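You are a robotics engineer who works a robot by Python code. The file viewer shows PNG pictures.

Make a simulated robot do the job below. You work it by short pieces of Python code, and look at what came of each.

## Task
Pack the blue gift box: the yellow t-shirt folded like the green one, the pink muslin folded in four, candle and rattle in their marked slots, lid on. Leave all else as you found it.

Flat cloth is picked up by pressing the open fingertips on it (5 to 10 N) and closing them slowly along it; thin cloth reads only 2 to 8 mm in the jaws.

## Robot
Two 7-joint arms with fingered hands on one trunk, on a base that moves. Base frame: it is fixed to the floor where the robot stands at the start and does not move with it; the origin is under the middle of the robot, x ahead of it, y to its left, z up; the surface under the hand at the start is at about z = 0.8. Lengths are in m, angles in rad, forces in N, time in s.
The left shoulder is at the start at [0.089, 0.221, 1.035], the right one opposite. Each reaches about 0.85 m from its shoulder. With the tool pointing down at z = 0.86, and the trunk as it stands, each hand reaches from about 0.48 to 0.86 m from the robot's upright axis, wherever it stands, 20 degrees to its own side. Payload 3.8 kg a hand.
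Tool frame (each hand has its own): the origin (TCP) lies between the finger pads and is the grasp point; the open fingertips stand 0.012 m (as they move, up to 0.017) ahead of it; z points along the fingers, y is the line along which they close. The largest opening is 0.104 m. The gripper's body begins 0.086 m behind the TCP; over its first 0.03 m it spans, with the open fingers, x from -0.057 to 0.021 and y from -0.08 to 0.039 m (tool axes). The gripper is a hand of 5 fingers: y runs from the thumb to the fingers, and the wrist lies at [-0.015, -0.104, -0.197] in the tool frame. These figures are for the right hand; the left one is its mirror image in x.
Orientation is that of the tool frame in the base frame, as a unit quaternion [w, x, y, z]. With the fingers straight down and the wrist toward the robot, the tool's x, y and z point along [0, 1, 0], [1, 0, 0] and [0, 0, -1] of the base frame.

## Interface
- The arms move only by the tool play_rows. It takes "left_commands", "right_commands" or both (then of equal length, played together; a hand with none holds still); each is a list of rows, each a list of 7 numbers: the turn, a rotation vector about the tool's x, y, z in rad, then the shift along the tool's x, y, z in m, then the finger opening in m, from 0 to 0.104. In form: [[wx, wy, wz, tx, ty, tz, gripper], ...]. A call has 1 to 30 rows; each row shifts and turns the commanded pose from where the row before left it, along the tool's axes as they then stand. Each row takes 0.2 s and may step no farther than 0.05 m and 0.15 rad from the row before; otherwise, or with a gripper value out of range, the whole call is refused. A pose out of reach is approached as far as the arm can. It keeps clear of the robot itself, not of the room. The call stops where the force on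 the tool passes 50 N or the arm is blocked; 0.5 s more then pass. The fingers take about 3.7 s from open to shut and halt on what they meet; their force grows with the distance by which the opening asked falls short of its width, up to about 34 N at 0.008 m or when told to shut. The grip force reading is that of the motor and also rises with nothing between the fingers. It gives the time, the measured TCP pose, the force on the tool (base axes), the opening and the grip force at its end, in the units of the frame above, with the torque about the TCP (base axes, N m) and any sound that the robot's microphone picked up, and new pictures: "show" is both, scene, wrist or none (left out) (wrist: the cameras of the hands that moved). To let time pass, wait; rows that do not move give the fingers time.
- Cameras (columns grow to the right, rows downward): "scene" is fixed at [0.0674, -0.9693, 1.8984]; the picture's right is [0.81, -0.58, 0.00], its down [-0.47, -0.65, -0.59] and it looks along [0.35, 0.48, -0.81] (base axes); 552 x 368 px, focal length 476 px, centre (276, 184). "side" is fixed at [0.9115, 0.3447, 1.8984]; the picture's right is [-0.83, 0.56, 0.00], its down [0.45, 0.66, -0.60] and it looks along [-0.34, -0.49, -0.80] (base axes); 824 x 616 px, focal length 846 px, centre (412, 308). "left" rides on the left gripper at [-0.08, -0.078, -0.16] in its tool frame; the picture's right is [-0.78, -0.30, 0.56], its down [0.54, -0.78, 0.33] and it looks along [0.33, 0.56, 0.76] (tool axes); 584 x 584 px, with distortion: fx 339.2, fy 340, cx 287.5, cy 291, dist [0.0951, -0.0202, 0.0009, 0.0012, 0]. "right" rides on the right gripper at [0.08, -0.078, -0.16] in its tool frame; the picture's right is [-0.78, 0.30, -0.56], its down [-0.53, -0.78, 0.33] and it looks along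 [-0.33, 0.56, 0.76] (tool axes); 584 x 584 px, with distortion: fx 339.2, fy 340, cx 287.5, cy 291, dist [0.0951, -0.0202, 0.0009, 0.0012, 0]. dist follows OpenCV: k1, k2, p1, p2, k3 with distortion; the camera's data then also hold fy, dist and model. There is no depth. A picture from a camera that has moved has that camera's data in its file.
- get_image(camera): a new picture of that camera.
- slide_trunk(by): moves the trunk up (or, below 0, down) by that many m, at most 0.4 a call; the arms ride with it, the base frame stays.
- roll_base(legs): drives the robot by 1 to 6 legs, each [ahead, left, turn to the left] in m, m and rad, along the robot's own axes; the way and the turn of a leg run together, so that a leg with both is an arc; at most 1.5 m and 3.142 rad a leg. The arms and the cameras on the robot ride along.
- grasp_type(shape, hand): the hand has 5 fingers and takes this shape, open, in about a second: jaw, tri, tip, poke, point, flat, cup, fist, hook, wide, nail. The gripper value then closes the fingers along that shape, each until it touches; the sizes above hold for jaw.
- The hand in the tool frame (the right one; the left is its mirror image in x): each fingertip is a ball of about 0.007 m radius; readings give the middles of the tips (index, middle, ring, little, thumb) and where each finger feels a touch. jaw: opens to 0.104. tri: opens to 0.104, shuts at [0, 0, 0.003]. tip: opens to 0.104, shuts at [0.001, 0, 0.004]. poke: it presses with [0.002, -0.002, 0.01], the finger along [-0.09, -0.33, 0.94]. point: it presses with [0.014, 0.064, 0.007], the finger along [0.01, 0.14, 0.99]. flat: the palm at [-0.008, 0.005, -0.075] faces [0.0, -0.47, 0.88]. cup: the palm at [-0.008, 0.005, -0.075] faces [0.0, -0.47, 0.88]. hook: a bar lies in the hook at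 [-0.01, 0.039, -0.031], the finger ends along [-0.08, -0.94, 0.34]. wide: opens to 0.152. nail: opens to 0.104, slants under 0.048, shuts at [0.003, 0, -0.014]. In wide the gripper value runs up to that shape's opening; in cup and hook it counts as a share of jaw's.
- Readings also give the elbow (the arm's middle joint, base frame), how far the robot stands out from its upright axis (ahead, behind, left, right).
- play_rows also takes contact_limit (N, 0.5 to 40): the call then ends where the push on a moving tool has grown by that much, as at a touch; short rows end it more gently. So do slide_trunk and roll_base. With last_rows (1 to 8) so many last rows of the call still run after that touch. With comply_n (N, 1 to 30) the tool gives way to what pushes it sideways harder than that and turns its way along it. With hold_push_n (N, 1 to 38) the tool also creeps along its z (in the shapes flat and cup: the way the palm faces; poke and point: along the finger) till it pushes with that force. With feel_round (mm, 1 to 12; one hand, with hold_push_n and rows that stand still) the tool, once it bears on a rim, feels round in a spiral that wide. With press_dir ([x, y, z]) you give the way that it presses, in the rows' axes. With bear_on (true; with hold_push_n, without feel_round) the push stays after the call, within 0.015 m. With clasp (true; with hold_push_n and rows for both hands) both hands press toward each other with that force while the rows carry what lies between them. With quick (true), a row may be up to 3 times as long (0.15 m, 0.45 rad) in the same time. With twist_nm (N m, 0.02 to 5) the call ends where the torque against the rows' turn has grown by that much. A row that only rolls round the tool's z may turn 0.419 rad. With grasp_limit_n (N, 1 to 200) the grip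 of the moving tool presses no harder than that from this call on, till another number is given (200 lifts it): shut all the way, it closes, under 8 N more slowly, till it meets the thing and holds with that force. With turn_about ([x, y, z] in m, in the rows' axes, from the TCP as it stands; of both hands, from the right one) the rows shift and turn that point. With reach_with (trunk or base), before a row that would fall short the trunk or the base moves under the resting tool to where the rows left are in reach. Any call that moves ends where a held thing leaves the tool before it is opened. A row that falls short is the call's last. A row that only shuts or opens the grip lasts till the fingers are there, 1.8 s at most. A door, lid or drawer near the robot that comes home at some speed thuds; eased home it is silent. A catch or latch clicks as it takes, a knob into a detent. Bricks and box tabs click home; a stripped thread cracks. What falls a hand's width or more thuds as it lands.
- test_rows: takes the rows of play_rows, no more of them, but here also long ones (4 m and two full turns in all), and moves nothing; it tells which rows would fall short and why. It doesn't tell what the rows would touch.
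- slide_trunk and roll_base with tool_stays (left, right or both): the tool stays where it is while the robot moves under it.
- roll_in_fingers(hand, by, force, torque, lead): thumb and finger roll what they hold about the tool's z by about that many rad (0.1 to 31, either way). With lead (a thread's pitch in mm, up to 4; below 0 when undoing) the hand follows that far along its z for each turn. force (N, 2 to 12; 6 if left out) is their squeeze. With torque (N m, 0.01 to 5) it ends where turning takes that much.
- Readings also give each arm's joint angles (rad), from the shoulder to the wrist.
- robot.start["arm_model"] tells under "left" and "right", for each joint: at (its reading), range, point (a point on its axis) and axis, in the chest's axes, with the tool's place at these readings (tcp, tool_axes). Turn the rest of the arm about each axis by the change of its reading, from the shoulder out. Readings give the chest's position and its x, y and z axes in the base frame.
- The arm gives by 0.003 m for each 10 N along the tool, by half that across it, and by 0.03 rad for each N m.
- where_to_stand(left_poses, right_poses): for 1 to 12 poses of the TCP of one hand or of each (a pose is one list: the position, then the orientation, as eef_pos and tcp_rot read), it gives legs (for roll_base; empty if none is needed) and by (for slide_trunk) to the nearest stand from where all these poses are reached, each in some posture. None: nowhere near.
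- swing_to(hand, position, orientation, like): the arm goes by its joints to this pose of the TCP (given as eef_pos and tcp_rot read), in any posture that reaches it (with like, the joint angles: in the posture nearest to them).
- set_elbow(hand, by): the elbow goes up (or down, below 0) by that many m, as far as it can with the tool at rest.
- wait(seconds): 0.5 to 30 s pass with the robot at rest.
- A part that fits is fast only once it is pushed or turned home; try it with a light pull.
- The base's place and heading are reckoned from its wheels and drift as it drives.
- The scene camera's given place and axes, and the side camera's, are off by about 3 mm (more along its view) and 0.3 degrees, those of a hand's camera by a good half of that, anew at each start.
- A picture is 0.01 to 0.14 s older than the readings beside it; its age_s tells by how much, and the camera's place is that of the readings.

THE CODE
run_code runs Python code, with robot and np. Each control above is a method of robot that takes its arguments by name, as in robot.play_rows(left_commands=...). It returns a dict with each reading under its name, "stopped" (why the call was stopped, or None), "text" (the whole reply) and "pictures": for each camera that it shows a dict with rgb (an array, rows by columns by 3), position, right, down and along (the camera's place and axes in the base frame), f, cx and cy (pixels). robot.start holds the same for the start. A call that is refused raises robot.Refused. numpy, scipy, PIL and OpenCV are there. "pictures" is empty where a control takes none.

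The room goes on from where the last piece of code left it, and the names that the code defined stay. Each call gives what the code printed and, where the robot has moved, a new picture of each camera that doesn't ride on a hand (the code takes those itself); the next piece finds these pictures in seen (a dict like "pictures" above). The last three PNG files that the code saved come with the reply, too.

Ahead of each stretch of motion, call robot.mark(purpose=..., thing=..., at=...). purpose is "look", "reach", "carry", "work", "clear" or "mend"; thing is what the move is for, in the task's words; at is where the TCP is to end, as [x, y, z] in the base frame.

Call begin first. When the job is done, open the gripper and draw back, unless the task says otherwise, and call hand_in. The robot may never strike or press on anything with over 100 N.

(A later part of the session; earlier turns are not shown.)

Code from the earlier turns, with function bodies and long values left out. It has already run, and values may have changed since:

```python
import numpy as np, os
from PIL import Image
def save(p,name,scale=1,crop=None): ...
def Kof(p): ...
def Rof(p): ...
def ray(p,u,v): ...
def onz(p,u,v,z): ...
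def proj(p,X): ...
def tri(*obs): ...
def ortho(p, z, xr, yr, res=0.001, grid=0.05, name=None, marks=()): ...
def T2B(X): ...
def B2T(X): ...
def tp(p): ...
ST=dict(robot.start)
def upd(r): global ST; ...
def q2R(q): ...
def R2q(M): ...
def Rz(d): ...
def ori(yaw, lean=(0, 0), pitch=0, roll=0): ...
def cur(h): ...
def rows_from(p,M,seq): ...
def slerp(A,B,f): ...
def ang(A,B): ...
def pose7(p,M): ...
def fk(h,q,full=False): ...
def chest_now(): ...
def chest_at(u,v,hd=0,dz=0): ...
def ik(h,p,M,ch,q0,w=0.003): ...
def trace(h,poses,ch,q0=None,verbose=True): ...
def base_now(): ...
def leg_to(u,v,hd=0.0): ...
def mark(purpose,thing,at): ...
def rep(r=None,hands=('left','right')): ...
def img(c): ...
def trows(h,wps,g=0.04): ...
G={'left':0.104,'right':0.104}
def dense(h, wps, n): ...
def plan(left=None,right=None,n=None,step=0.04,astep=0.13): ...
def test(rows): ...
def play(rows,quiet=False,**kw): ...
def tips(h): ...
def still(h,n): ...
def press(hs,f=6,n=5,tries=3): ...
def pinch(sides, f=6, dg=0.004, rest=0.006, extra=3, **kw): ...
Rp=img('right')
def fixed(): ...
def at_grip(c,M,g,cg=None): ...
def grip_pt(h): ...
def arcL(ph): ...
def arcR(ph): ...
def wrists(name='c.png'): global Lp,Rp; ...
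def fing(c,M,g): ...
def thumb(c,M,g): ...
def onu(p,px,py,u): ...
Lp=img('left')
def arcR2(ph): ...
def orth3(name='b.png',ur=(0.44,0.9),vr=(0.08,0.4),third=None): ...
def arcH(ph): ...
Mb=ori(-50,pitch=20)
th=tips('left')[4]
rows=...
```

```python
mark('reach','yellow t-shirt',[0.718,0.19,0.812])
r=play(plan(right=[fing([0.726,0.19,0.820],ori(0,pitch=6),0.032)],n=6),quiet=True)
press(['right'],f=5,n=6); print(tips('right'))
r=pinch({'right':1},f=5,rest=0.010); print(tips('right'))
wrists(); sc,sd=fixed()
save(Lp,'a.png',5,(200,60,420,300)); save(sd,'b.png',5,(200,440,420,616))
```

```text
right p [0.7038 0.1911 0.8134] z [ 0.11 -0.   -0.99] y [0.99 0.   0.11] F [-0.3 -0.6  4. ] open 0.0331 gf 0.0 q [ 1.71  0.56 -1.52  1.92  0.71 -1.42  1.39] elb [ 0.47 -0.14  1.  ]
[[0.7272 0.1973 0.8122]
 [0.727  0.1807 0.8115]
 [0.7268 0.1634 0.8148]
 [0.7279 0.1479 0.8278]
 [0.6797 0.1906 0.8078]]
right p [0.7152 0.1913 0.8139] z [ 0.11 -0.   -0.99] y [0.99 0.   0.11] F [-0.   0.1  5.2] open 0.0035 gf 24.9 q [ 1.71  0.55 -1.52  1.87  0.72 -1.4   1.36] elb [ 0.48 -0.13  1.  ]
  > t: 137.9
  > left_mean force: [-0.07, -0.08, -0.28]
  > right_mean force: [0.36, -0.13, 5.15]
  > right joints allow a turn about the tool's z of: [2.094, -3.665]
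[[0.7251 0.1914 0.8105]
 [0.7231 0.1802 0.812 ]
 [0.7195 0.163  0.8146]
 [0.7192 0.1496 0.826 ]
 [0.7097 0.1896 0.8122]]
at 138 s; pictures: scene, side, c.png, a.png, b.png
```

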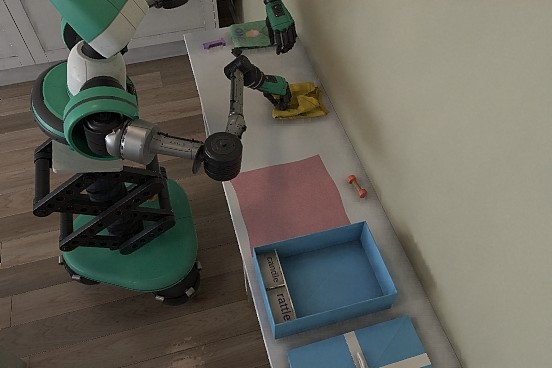

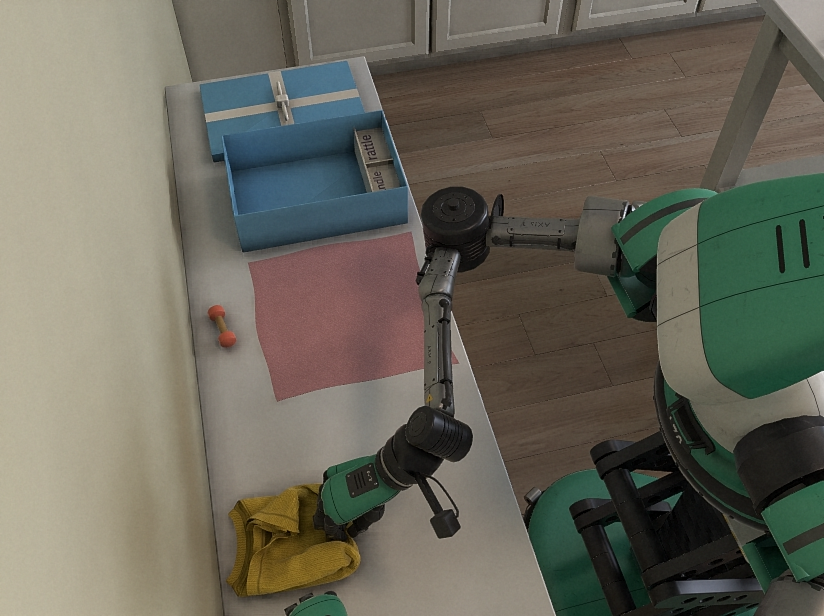

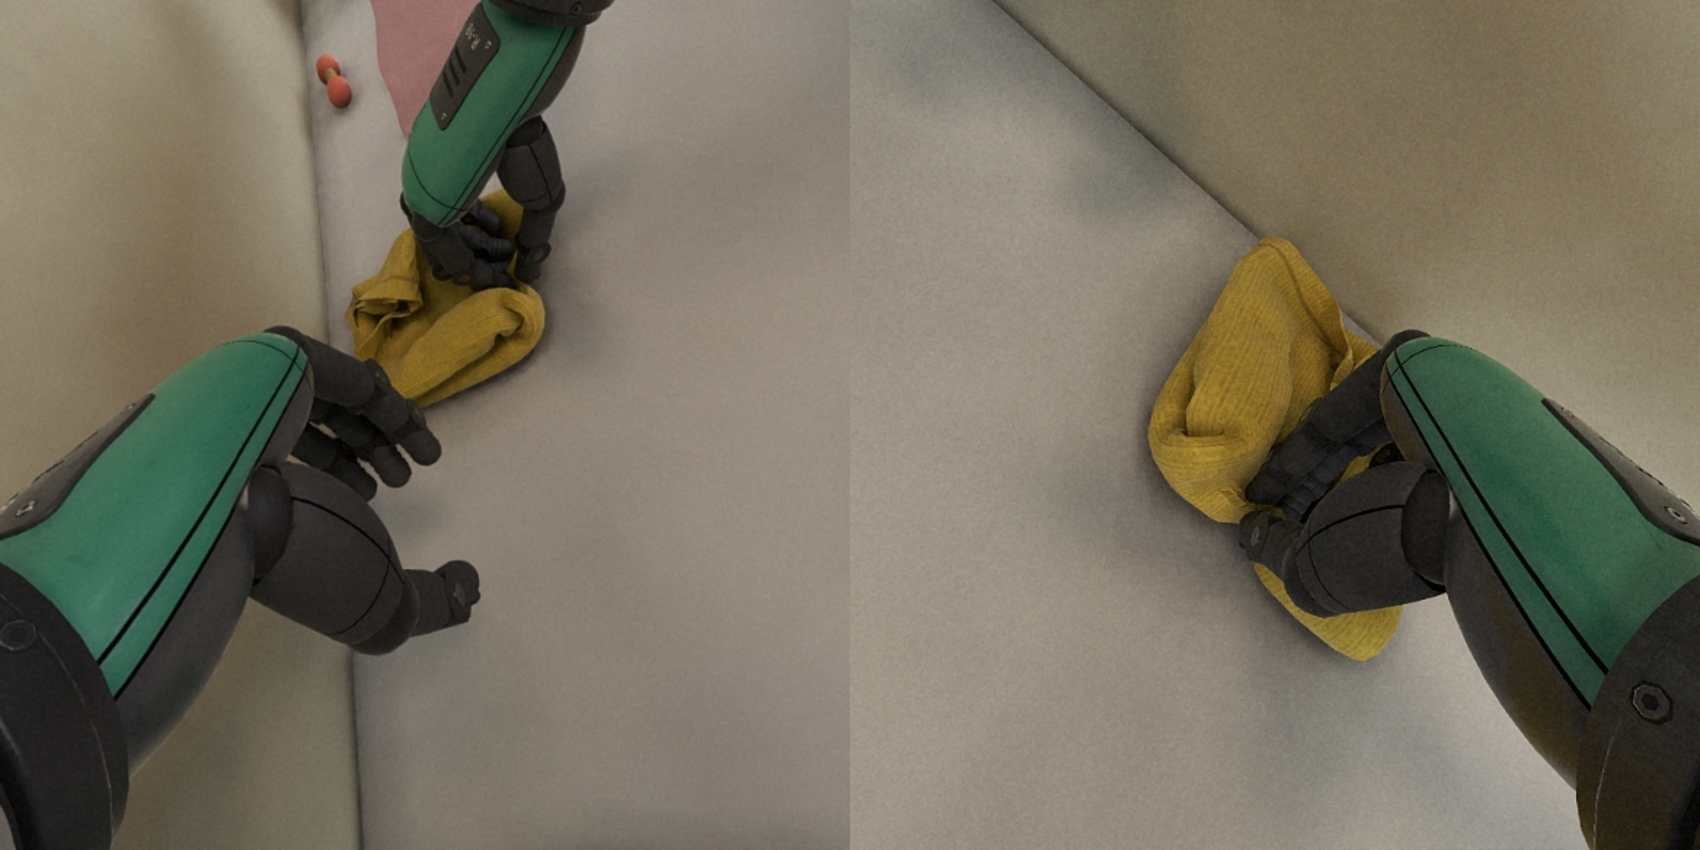

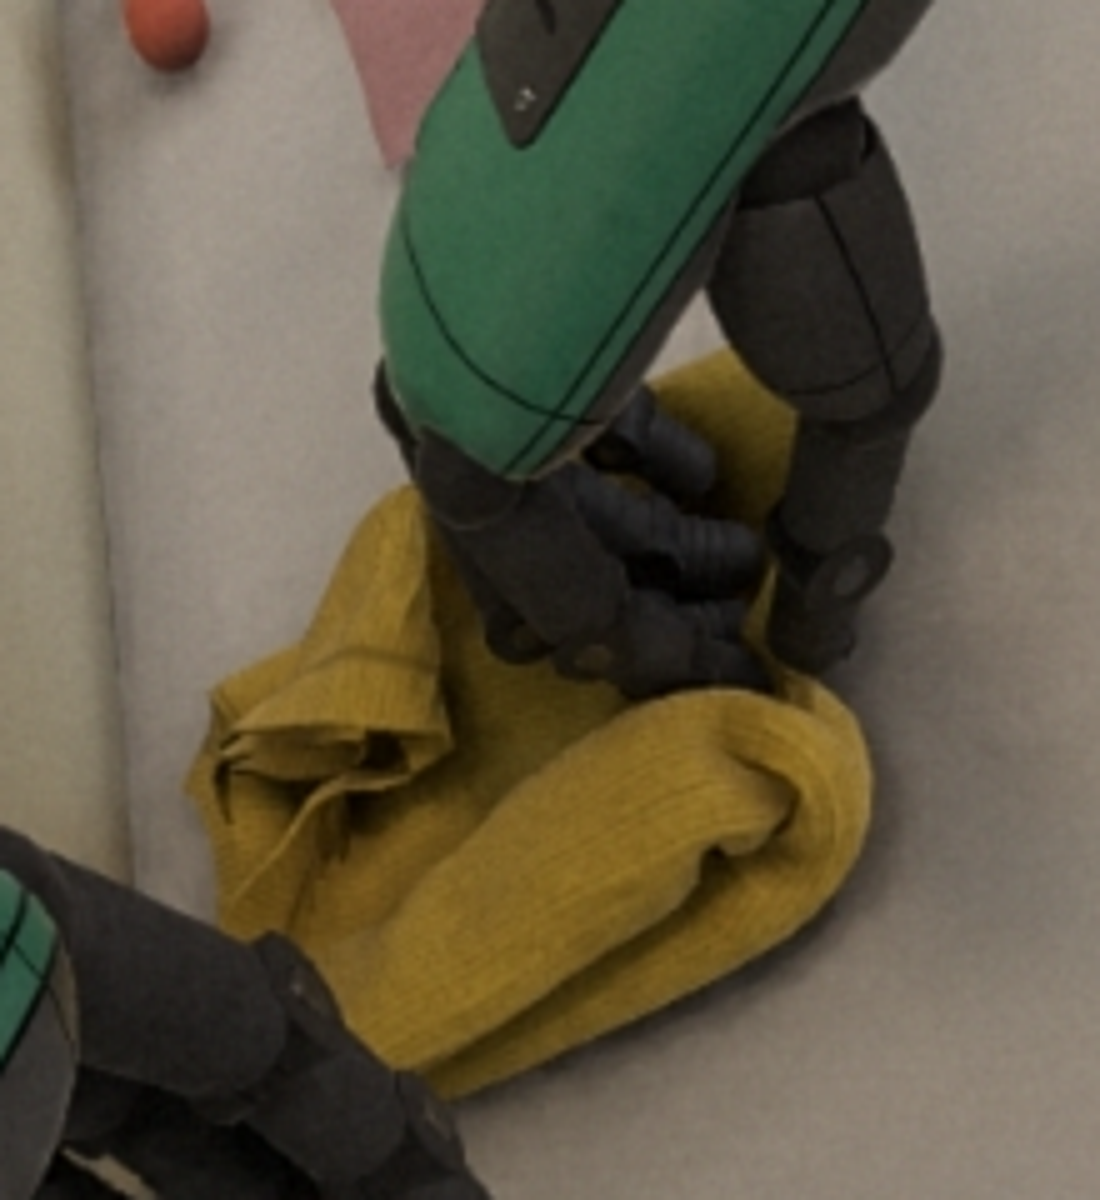

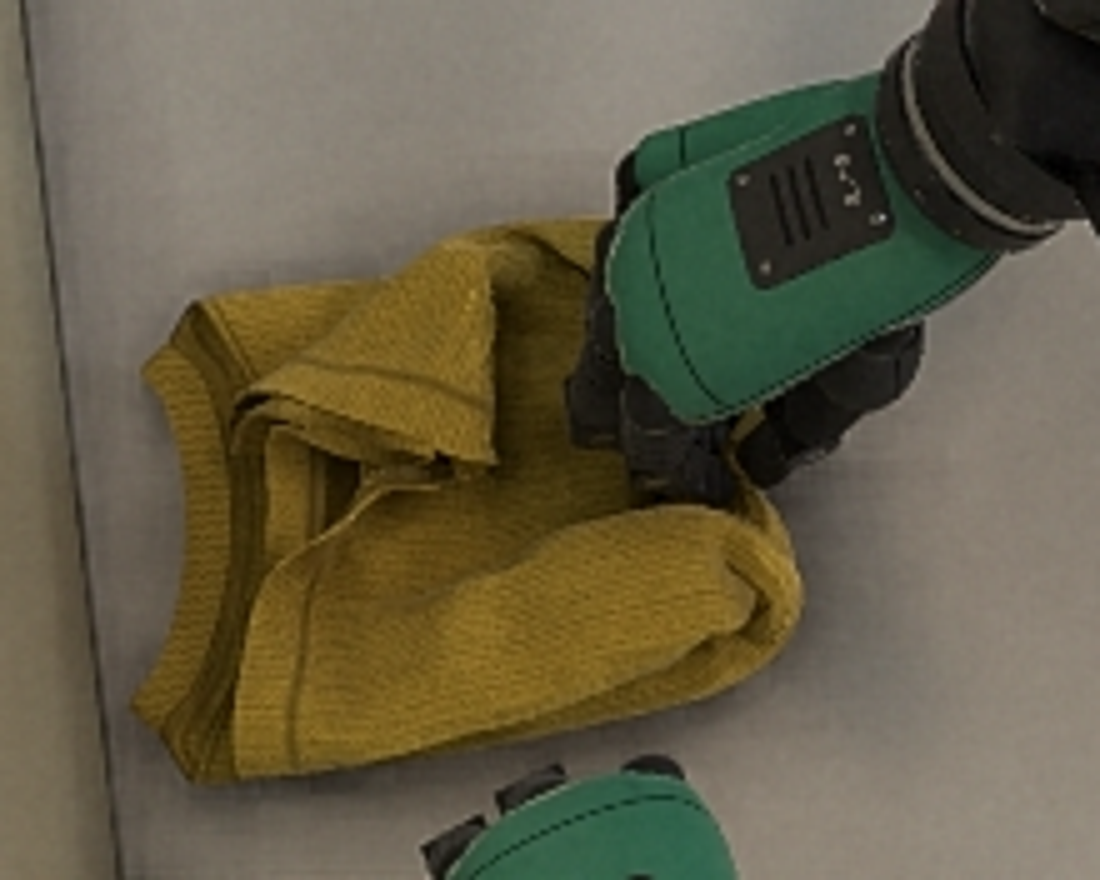

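```python
mark('carry','yellow t-shirt',[0.645,0.19,0.83])
CGb=[0,0.002,0.002]
rows=plan(right=[(*at_grip([0.705,0.19,0.822],ori(0,pitch=18),0.0,CGb),0.35),(*at_grip([0.648,0.19,0.826],ori(0,pitch=34),0.0,CGb),1.0)],
          left=[([0.765,0.29,0.895],ori(-72),0.03,1.0)],n=12)
if test(rows):
    r=play(rows)
    wrists(); sc,sd=fixed()
    save(Lp,'a.png',4,(200,120,480,420)); save(sd,'b.png',5,(220,440,440,616))
```

```text
rows 12 | every row is in reach
left p [0.7647 0.2908 0.8939] z [-0.01  0.   -1.  ] y [ 0.3  -0.95 -0.  ] F [-0.5  0.1 -0.2] open 0.031 gf 0.1 q [ 1.74  0.57 -1.21  1.28  1.74 -1.29 -0.59] elb [0.48 0.57 1.01]
right p [0.645  0.1898 0.8249] z [ 0.56 -0.   -0.83] y [ 0.83 -0.    0.56] F [0.4 0.1 0.3] open 0.0 gf 24.7 q [ 1.64  0.61 -1.75  2.29  0.02 -1.66  1.72] elb [ 0.46 -0.15  0.98]
  > t: 141.2
  > left joints allow a turn about the tool's z of: [0.873, -3.142]
  > right joints allow a turn about the tool's z of: [0.524, -1.571]
at 142 s; pictures: scene, side, c.png, a.png, b.png
```

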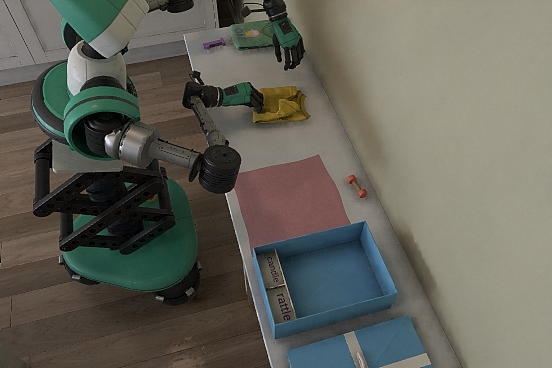

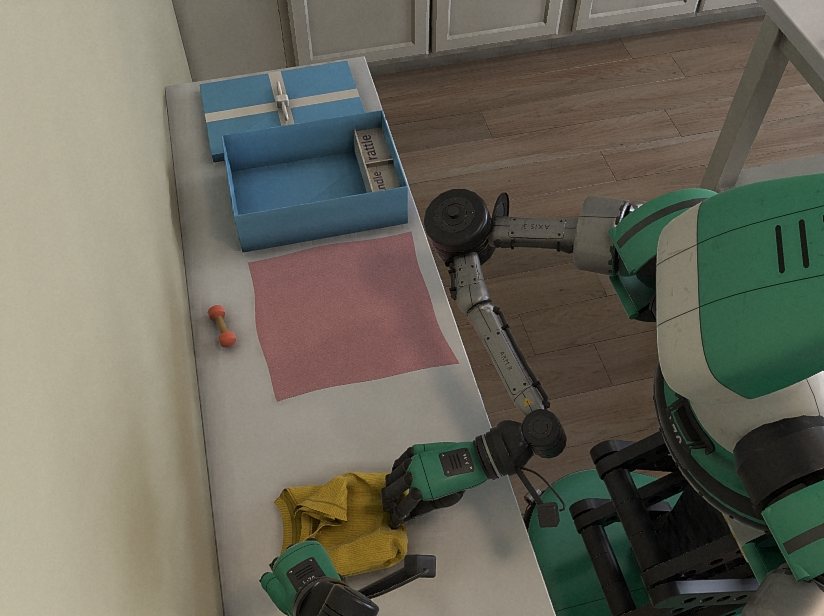

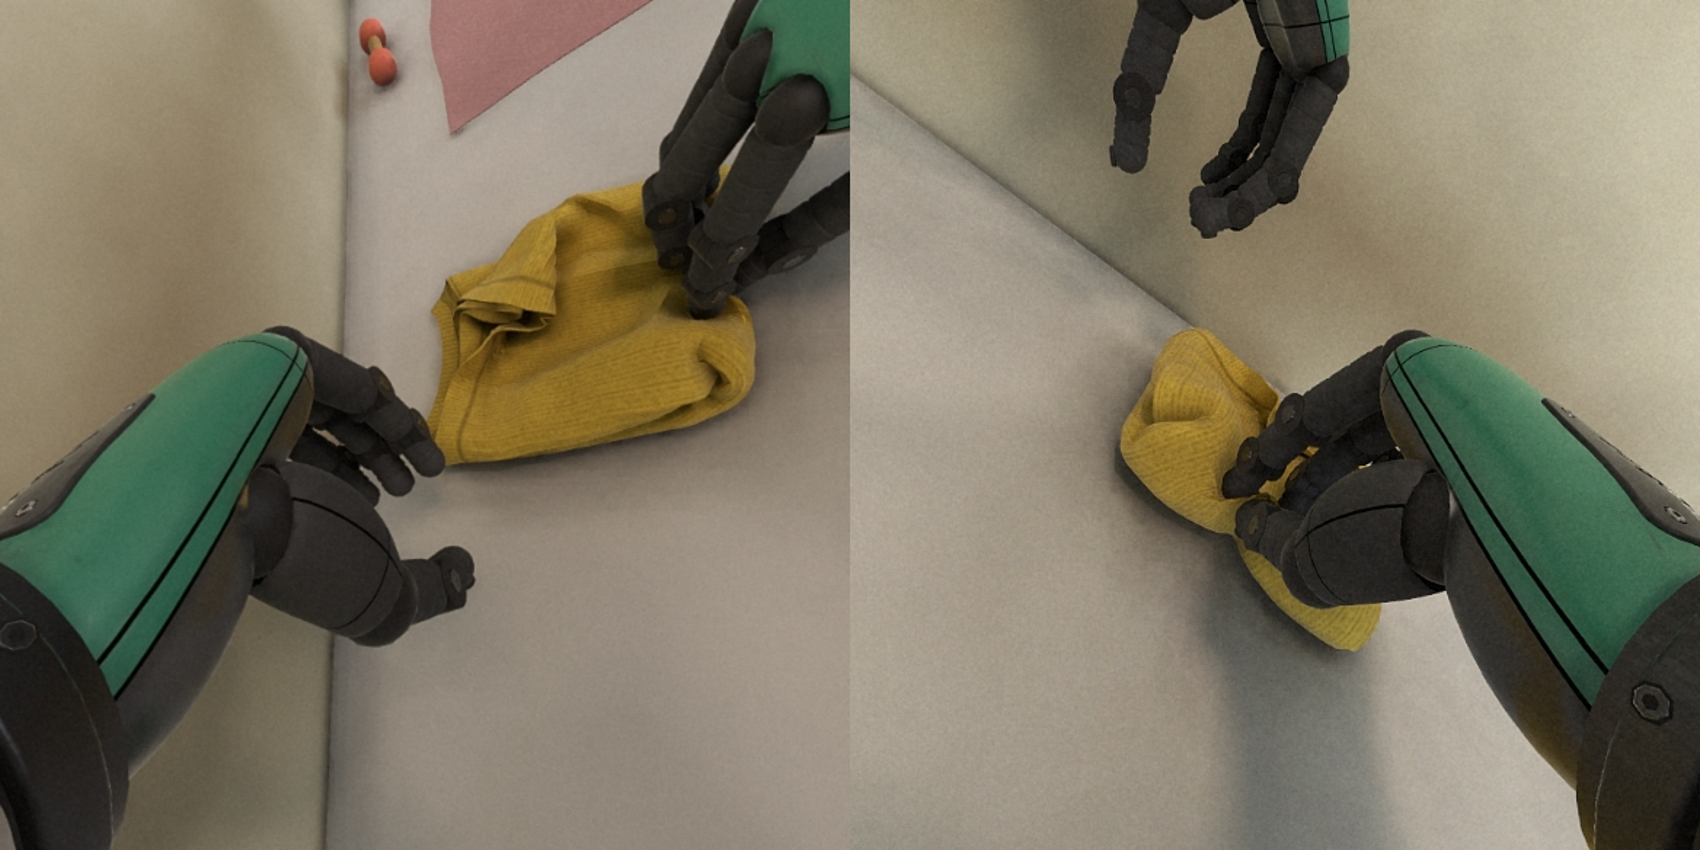

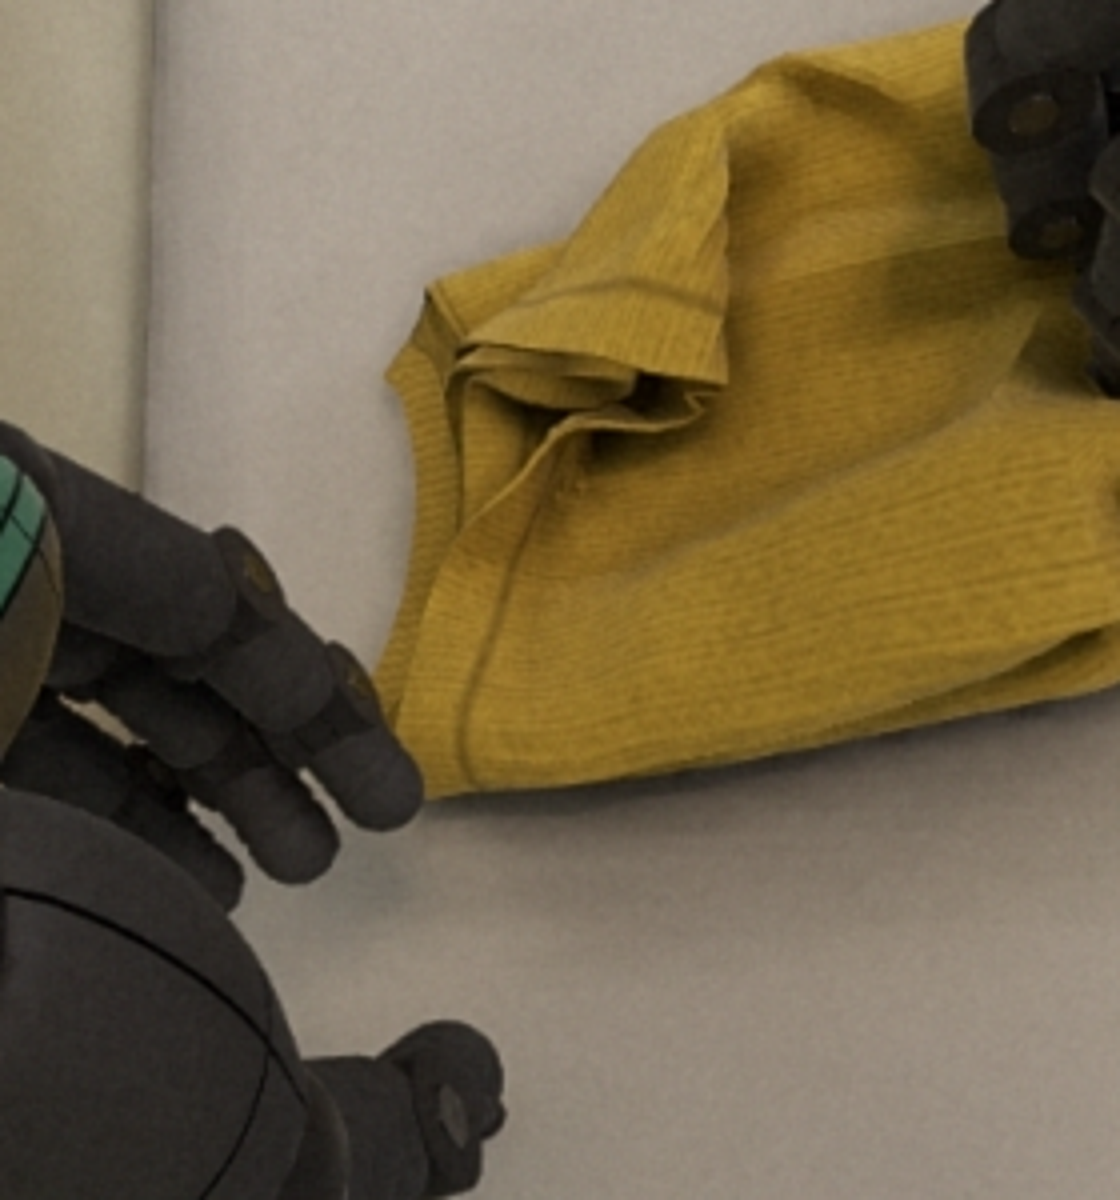

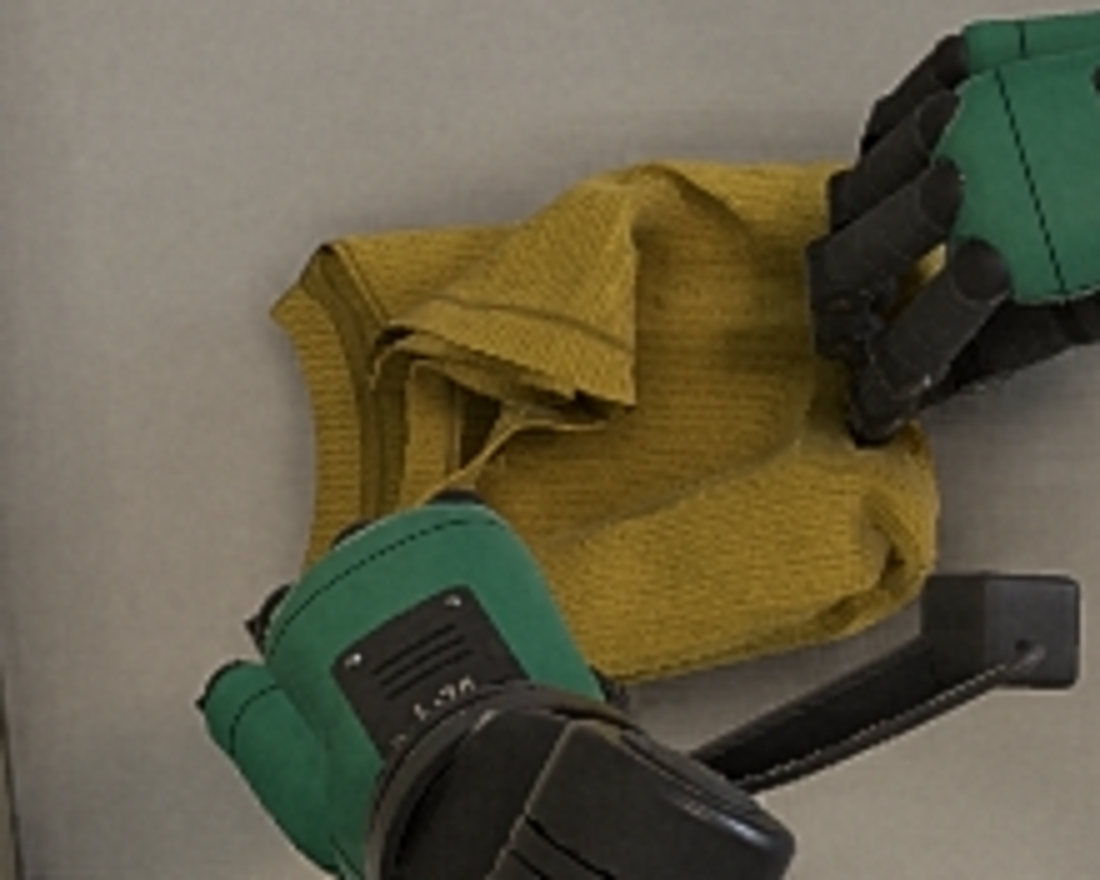

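```python
print('tip',tri((Lp,381.75,216.25),(sd,347.2,521)))
print('hinge',tri((Lp,200+725/4,120+130/4),(sd,220+635/5,440+205/5)))
print('flapc',tri((Lp,200+465/4,120+345/4),(sd,220+390/5,440+325/5)))
print('neck',tri((Lp,200+387/4,120+375/4),(sd,220+272/5,440+317/5)))
save(sc,'a.png',14,(240,75,320,135)); print(tips('right'),ST['right_fingertips'])
for z in(0.82,0.83,0.84): print(z,onz(Lp,381.75,216.25,z),(proj(sc,onz(Lp,381.75,216.25,z))[0]-[240,75])*14)
```

```text
tip (array([0.7126, 0.1938, 0.8509]), [0.0001, 0.0001])
hinge (array([0.7029, 0.1399, 0.8524]), [0.0013, 0.0013])
flapc (array([0.7704, 0.1475, 0.8346]), [0.0017, 0.0017])
neck (array([0.8019, 0.1279, 0.8143]), [0.0017, 0.0017])
[[0.6543 0.2005 0.825 ]
 [0.6502 0.1776 0.8252]
 [0.6455 0.1619 0.8256]
 [0.6412 0.1465 0.8369]
 [0.643  0.1923 0.8225]] [[0.0107, 0.0078, 0.0051], [-0.0122, 0.0046, 0.0027], [-0.0279, 0.0009, -0.0002], [-0.0433, 0.0036, -0.012], [0.0025, -0.0029, 0.0009]]
0.82 [0.7197 0.1714 0.82  ] [612.8962 428.8481]
0.83 [0.7174 0.1787 0.83  ] [594.9089 377.3669]
0.84 [0.7151 0.1859 0.84  ] [576.8198 325.5944]
at 142 s; pictures: a.png
```

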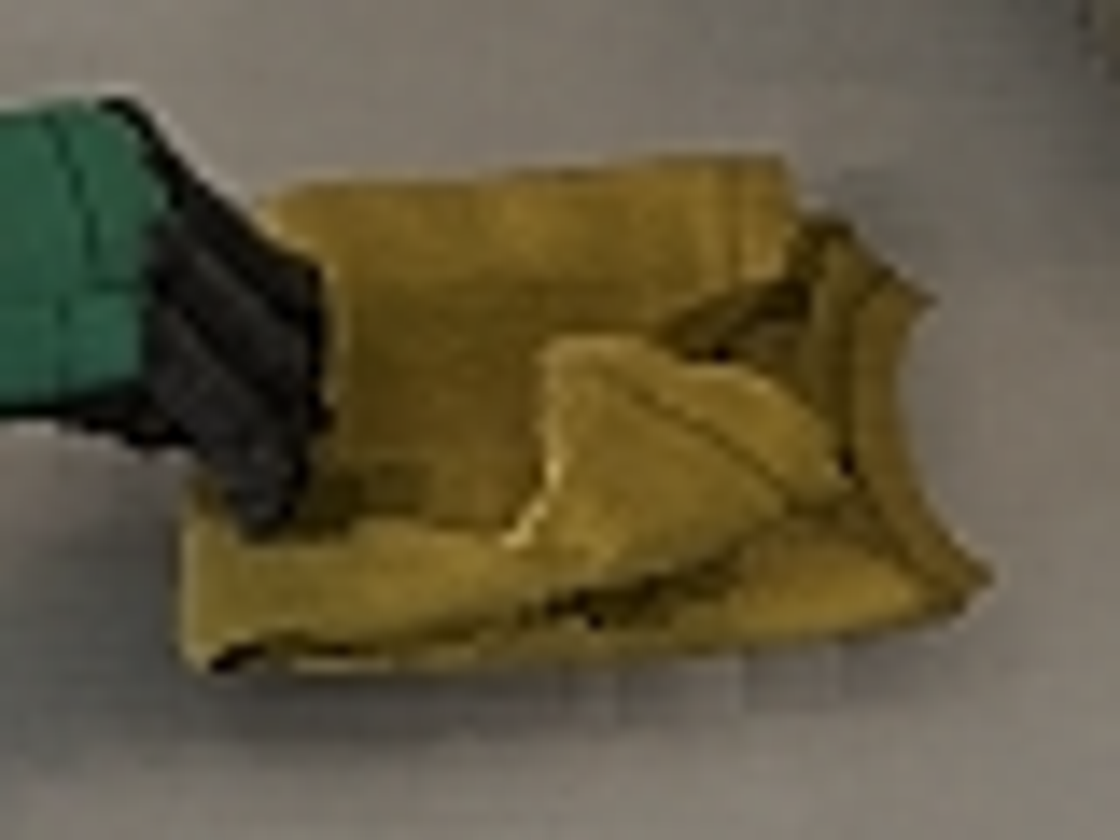

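```python
mark('mend','yellow t-shirt',[0.81,0.08,0.85])
Mb=ori(-70,pitch=22)
rows=plan(left=[(*thumb([0.712,0.215,0.872],Mb,0.065),0.27),(*thumb([0.707,0.196,0.832],Mb,0.065),0.44),(*thumb([0.724,0.174,0.832],Mb,0.065),0.58),
                (*thumb([0.746,0.153,0.844],ori(-65,pitch=22),0.065),0.72),(*thumb([0.774,0.130,0.839],ori(-62,pitch=22),0.06),0.87),(*thumb([0.790,0.116,0.830],ori(-62,pitch=22),0.055),1.0)],n=30)
if test(rows):
    r=play(rows); print(tips('left'))
    wrists(); sc,sd=fixed()
    save(sc,'a.png',12,(240,70,330,135)); save(sd,'b.png',5,(220,440,440,616))
```

```text
rows 30 | every row is in reach
left p [0.8056 0.0873 0.8459] z [ 0.18 -0.33 -0.93] y [ 0.43 -0.82  0.37] F [-0.3  0.4 -0.1] open 0.0554 gf 0.1 q [ 1.59  0.23 -1.26  1.13  1.54 -0.68 -0.36] elb [0.5  0.47 0.96]
  > t: 148.2
  > left joints allow a turn about the tool's z of: [0.698, -2.094]
[[0.816  0.0542 0.8555]
 [0.8315 0.0624 0.8549]
 [0.8459 0.0716 0.8593]
 [0.857  0.0807 0.8708]
 [0.7906 0.1159 0.8298]]
at 148 s; pictures: scene, side, c.png, a.png, b.png
```

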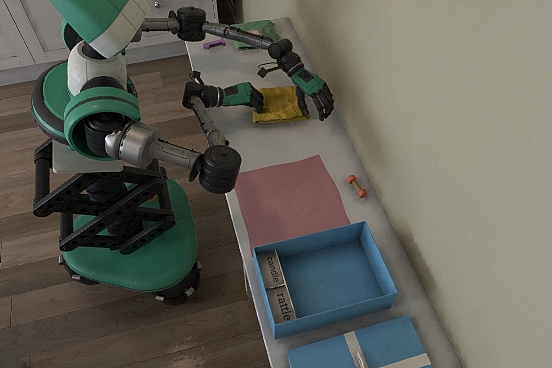

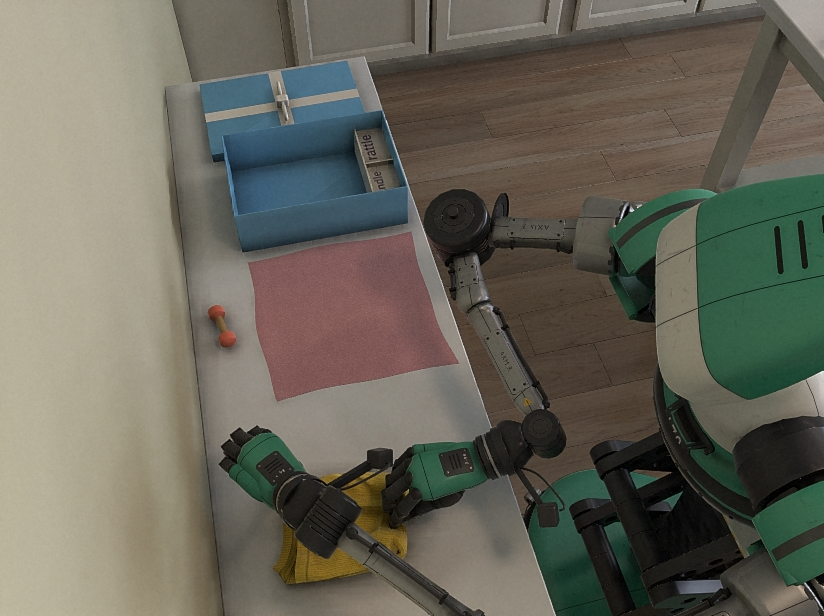

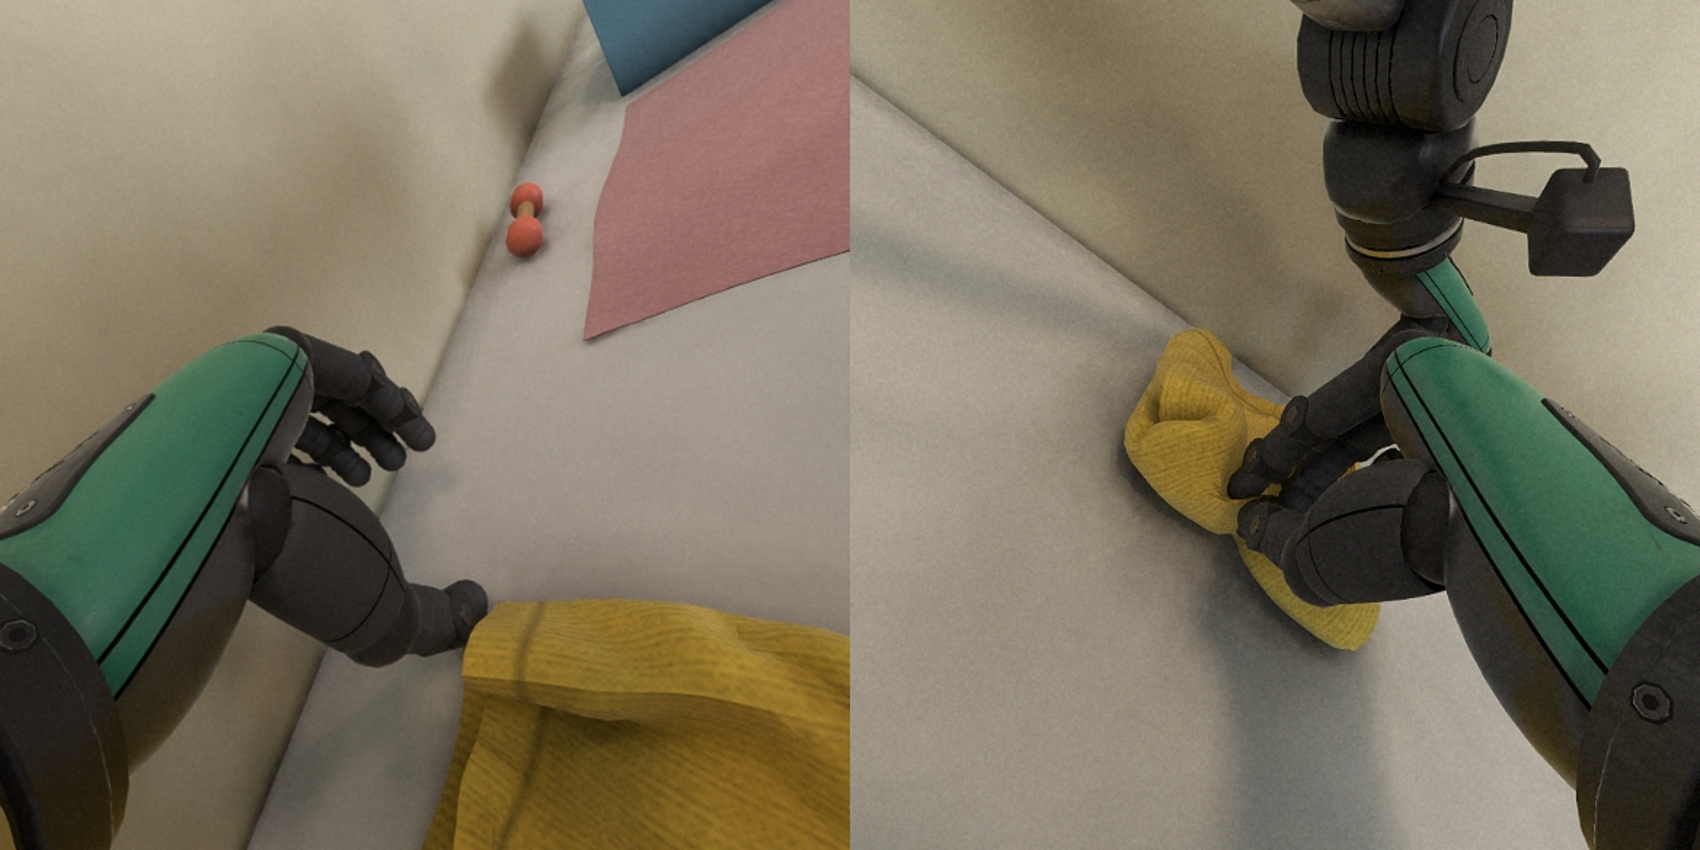

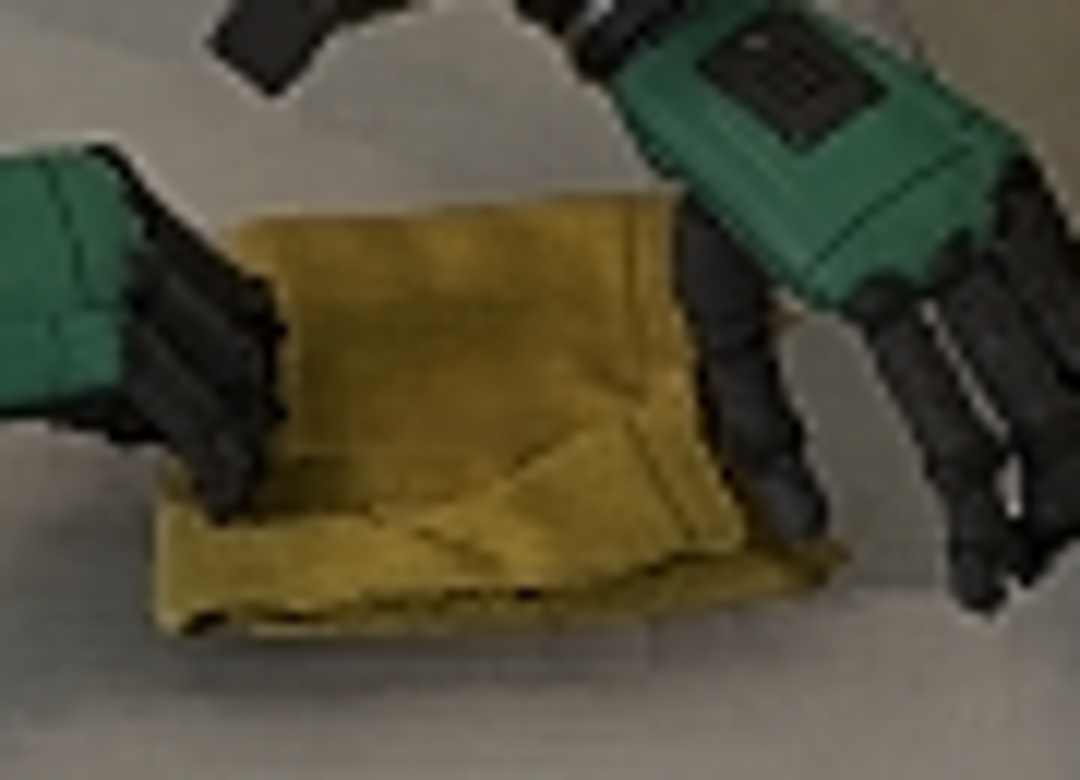

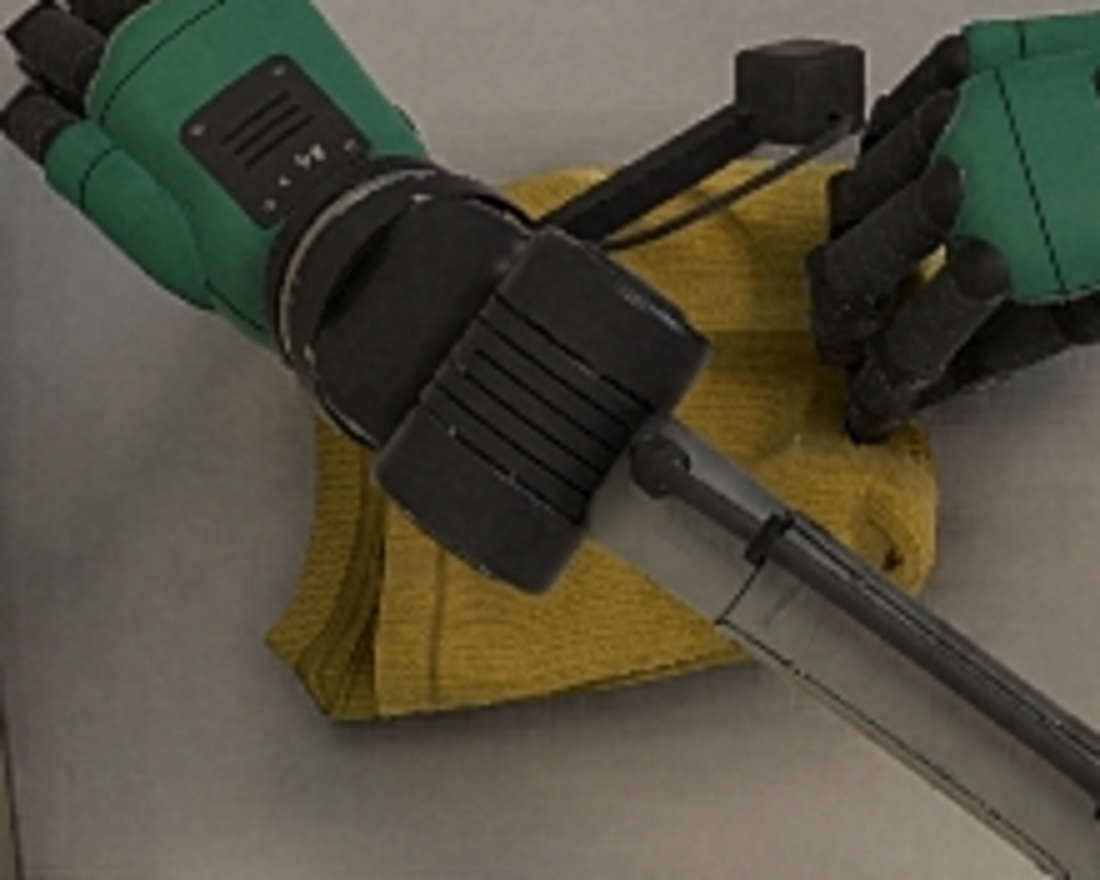

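```python
mark('clear','yellow t-shirt',[0.74,0.33,0.93])
p,M=cur('left')
rows=plan(left=[(p+[0.006,0,0.04],M,0.055,0.3),([0.75,0.31,0.92],ori(-75),0.05,1.0)],n=12)
if test(rows):
    r=play(rows)
    wrists(); sc,sd=fixed()
    save(sd,'a.png',5,(220,440,440,616))
    ur,vr=(0.60,0.84),(0.08,0.30)
    Image.fromarray(np.hstack([ortho(sc,0.815,ur,vr,0.0004,grid=0.02),ortho(sd,0.815,ur,vr,0.0004,grid=0.02),ortho(Lp,0.818,ur,vr,0.0004,grid=0.02)])).save('b.png')
```

```text
rows 12 | every row is in reach
left p [0.7493 0.3095 0.9204] z [ 0. -0. -1.] y [ 0.26 -0.97  0.  ] F [-0.3 -0.2 -0.4] open 0.0513 gf 0.0 q [ 1.77  0.64 -1.18  1.34  1.79 -1.35 -0.62] elb [0.47 0.59 1.02]
  > t: 151.1
  > left joints allow a turn about the tool's z of: [1.047, -3.316]
at 151 s; pictures: scene, side, c.png, a.png, b.png
```

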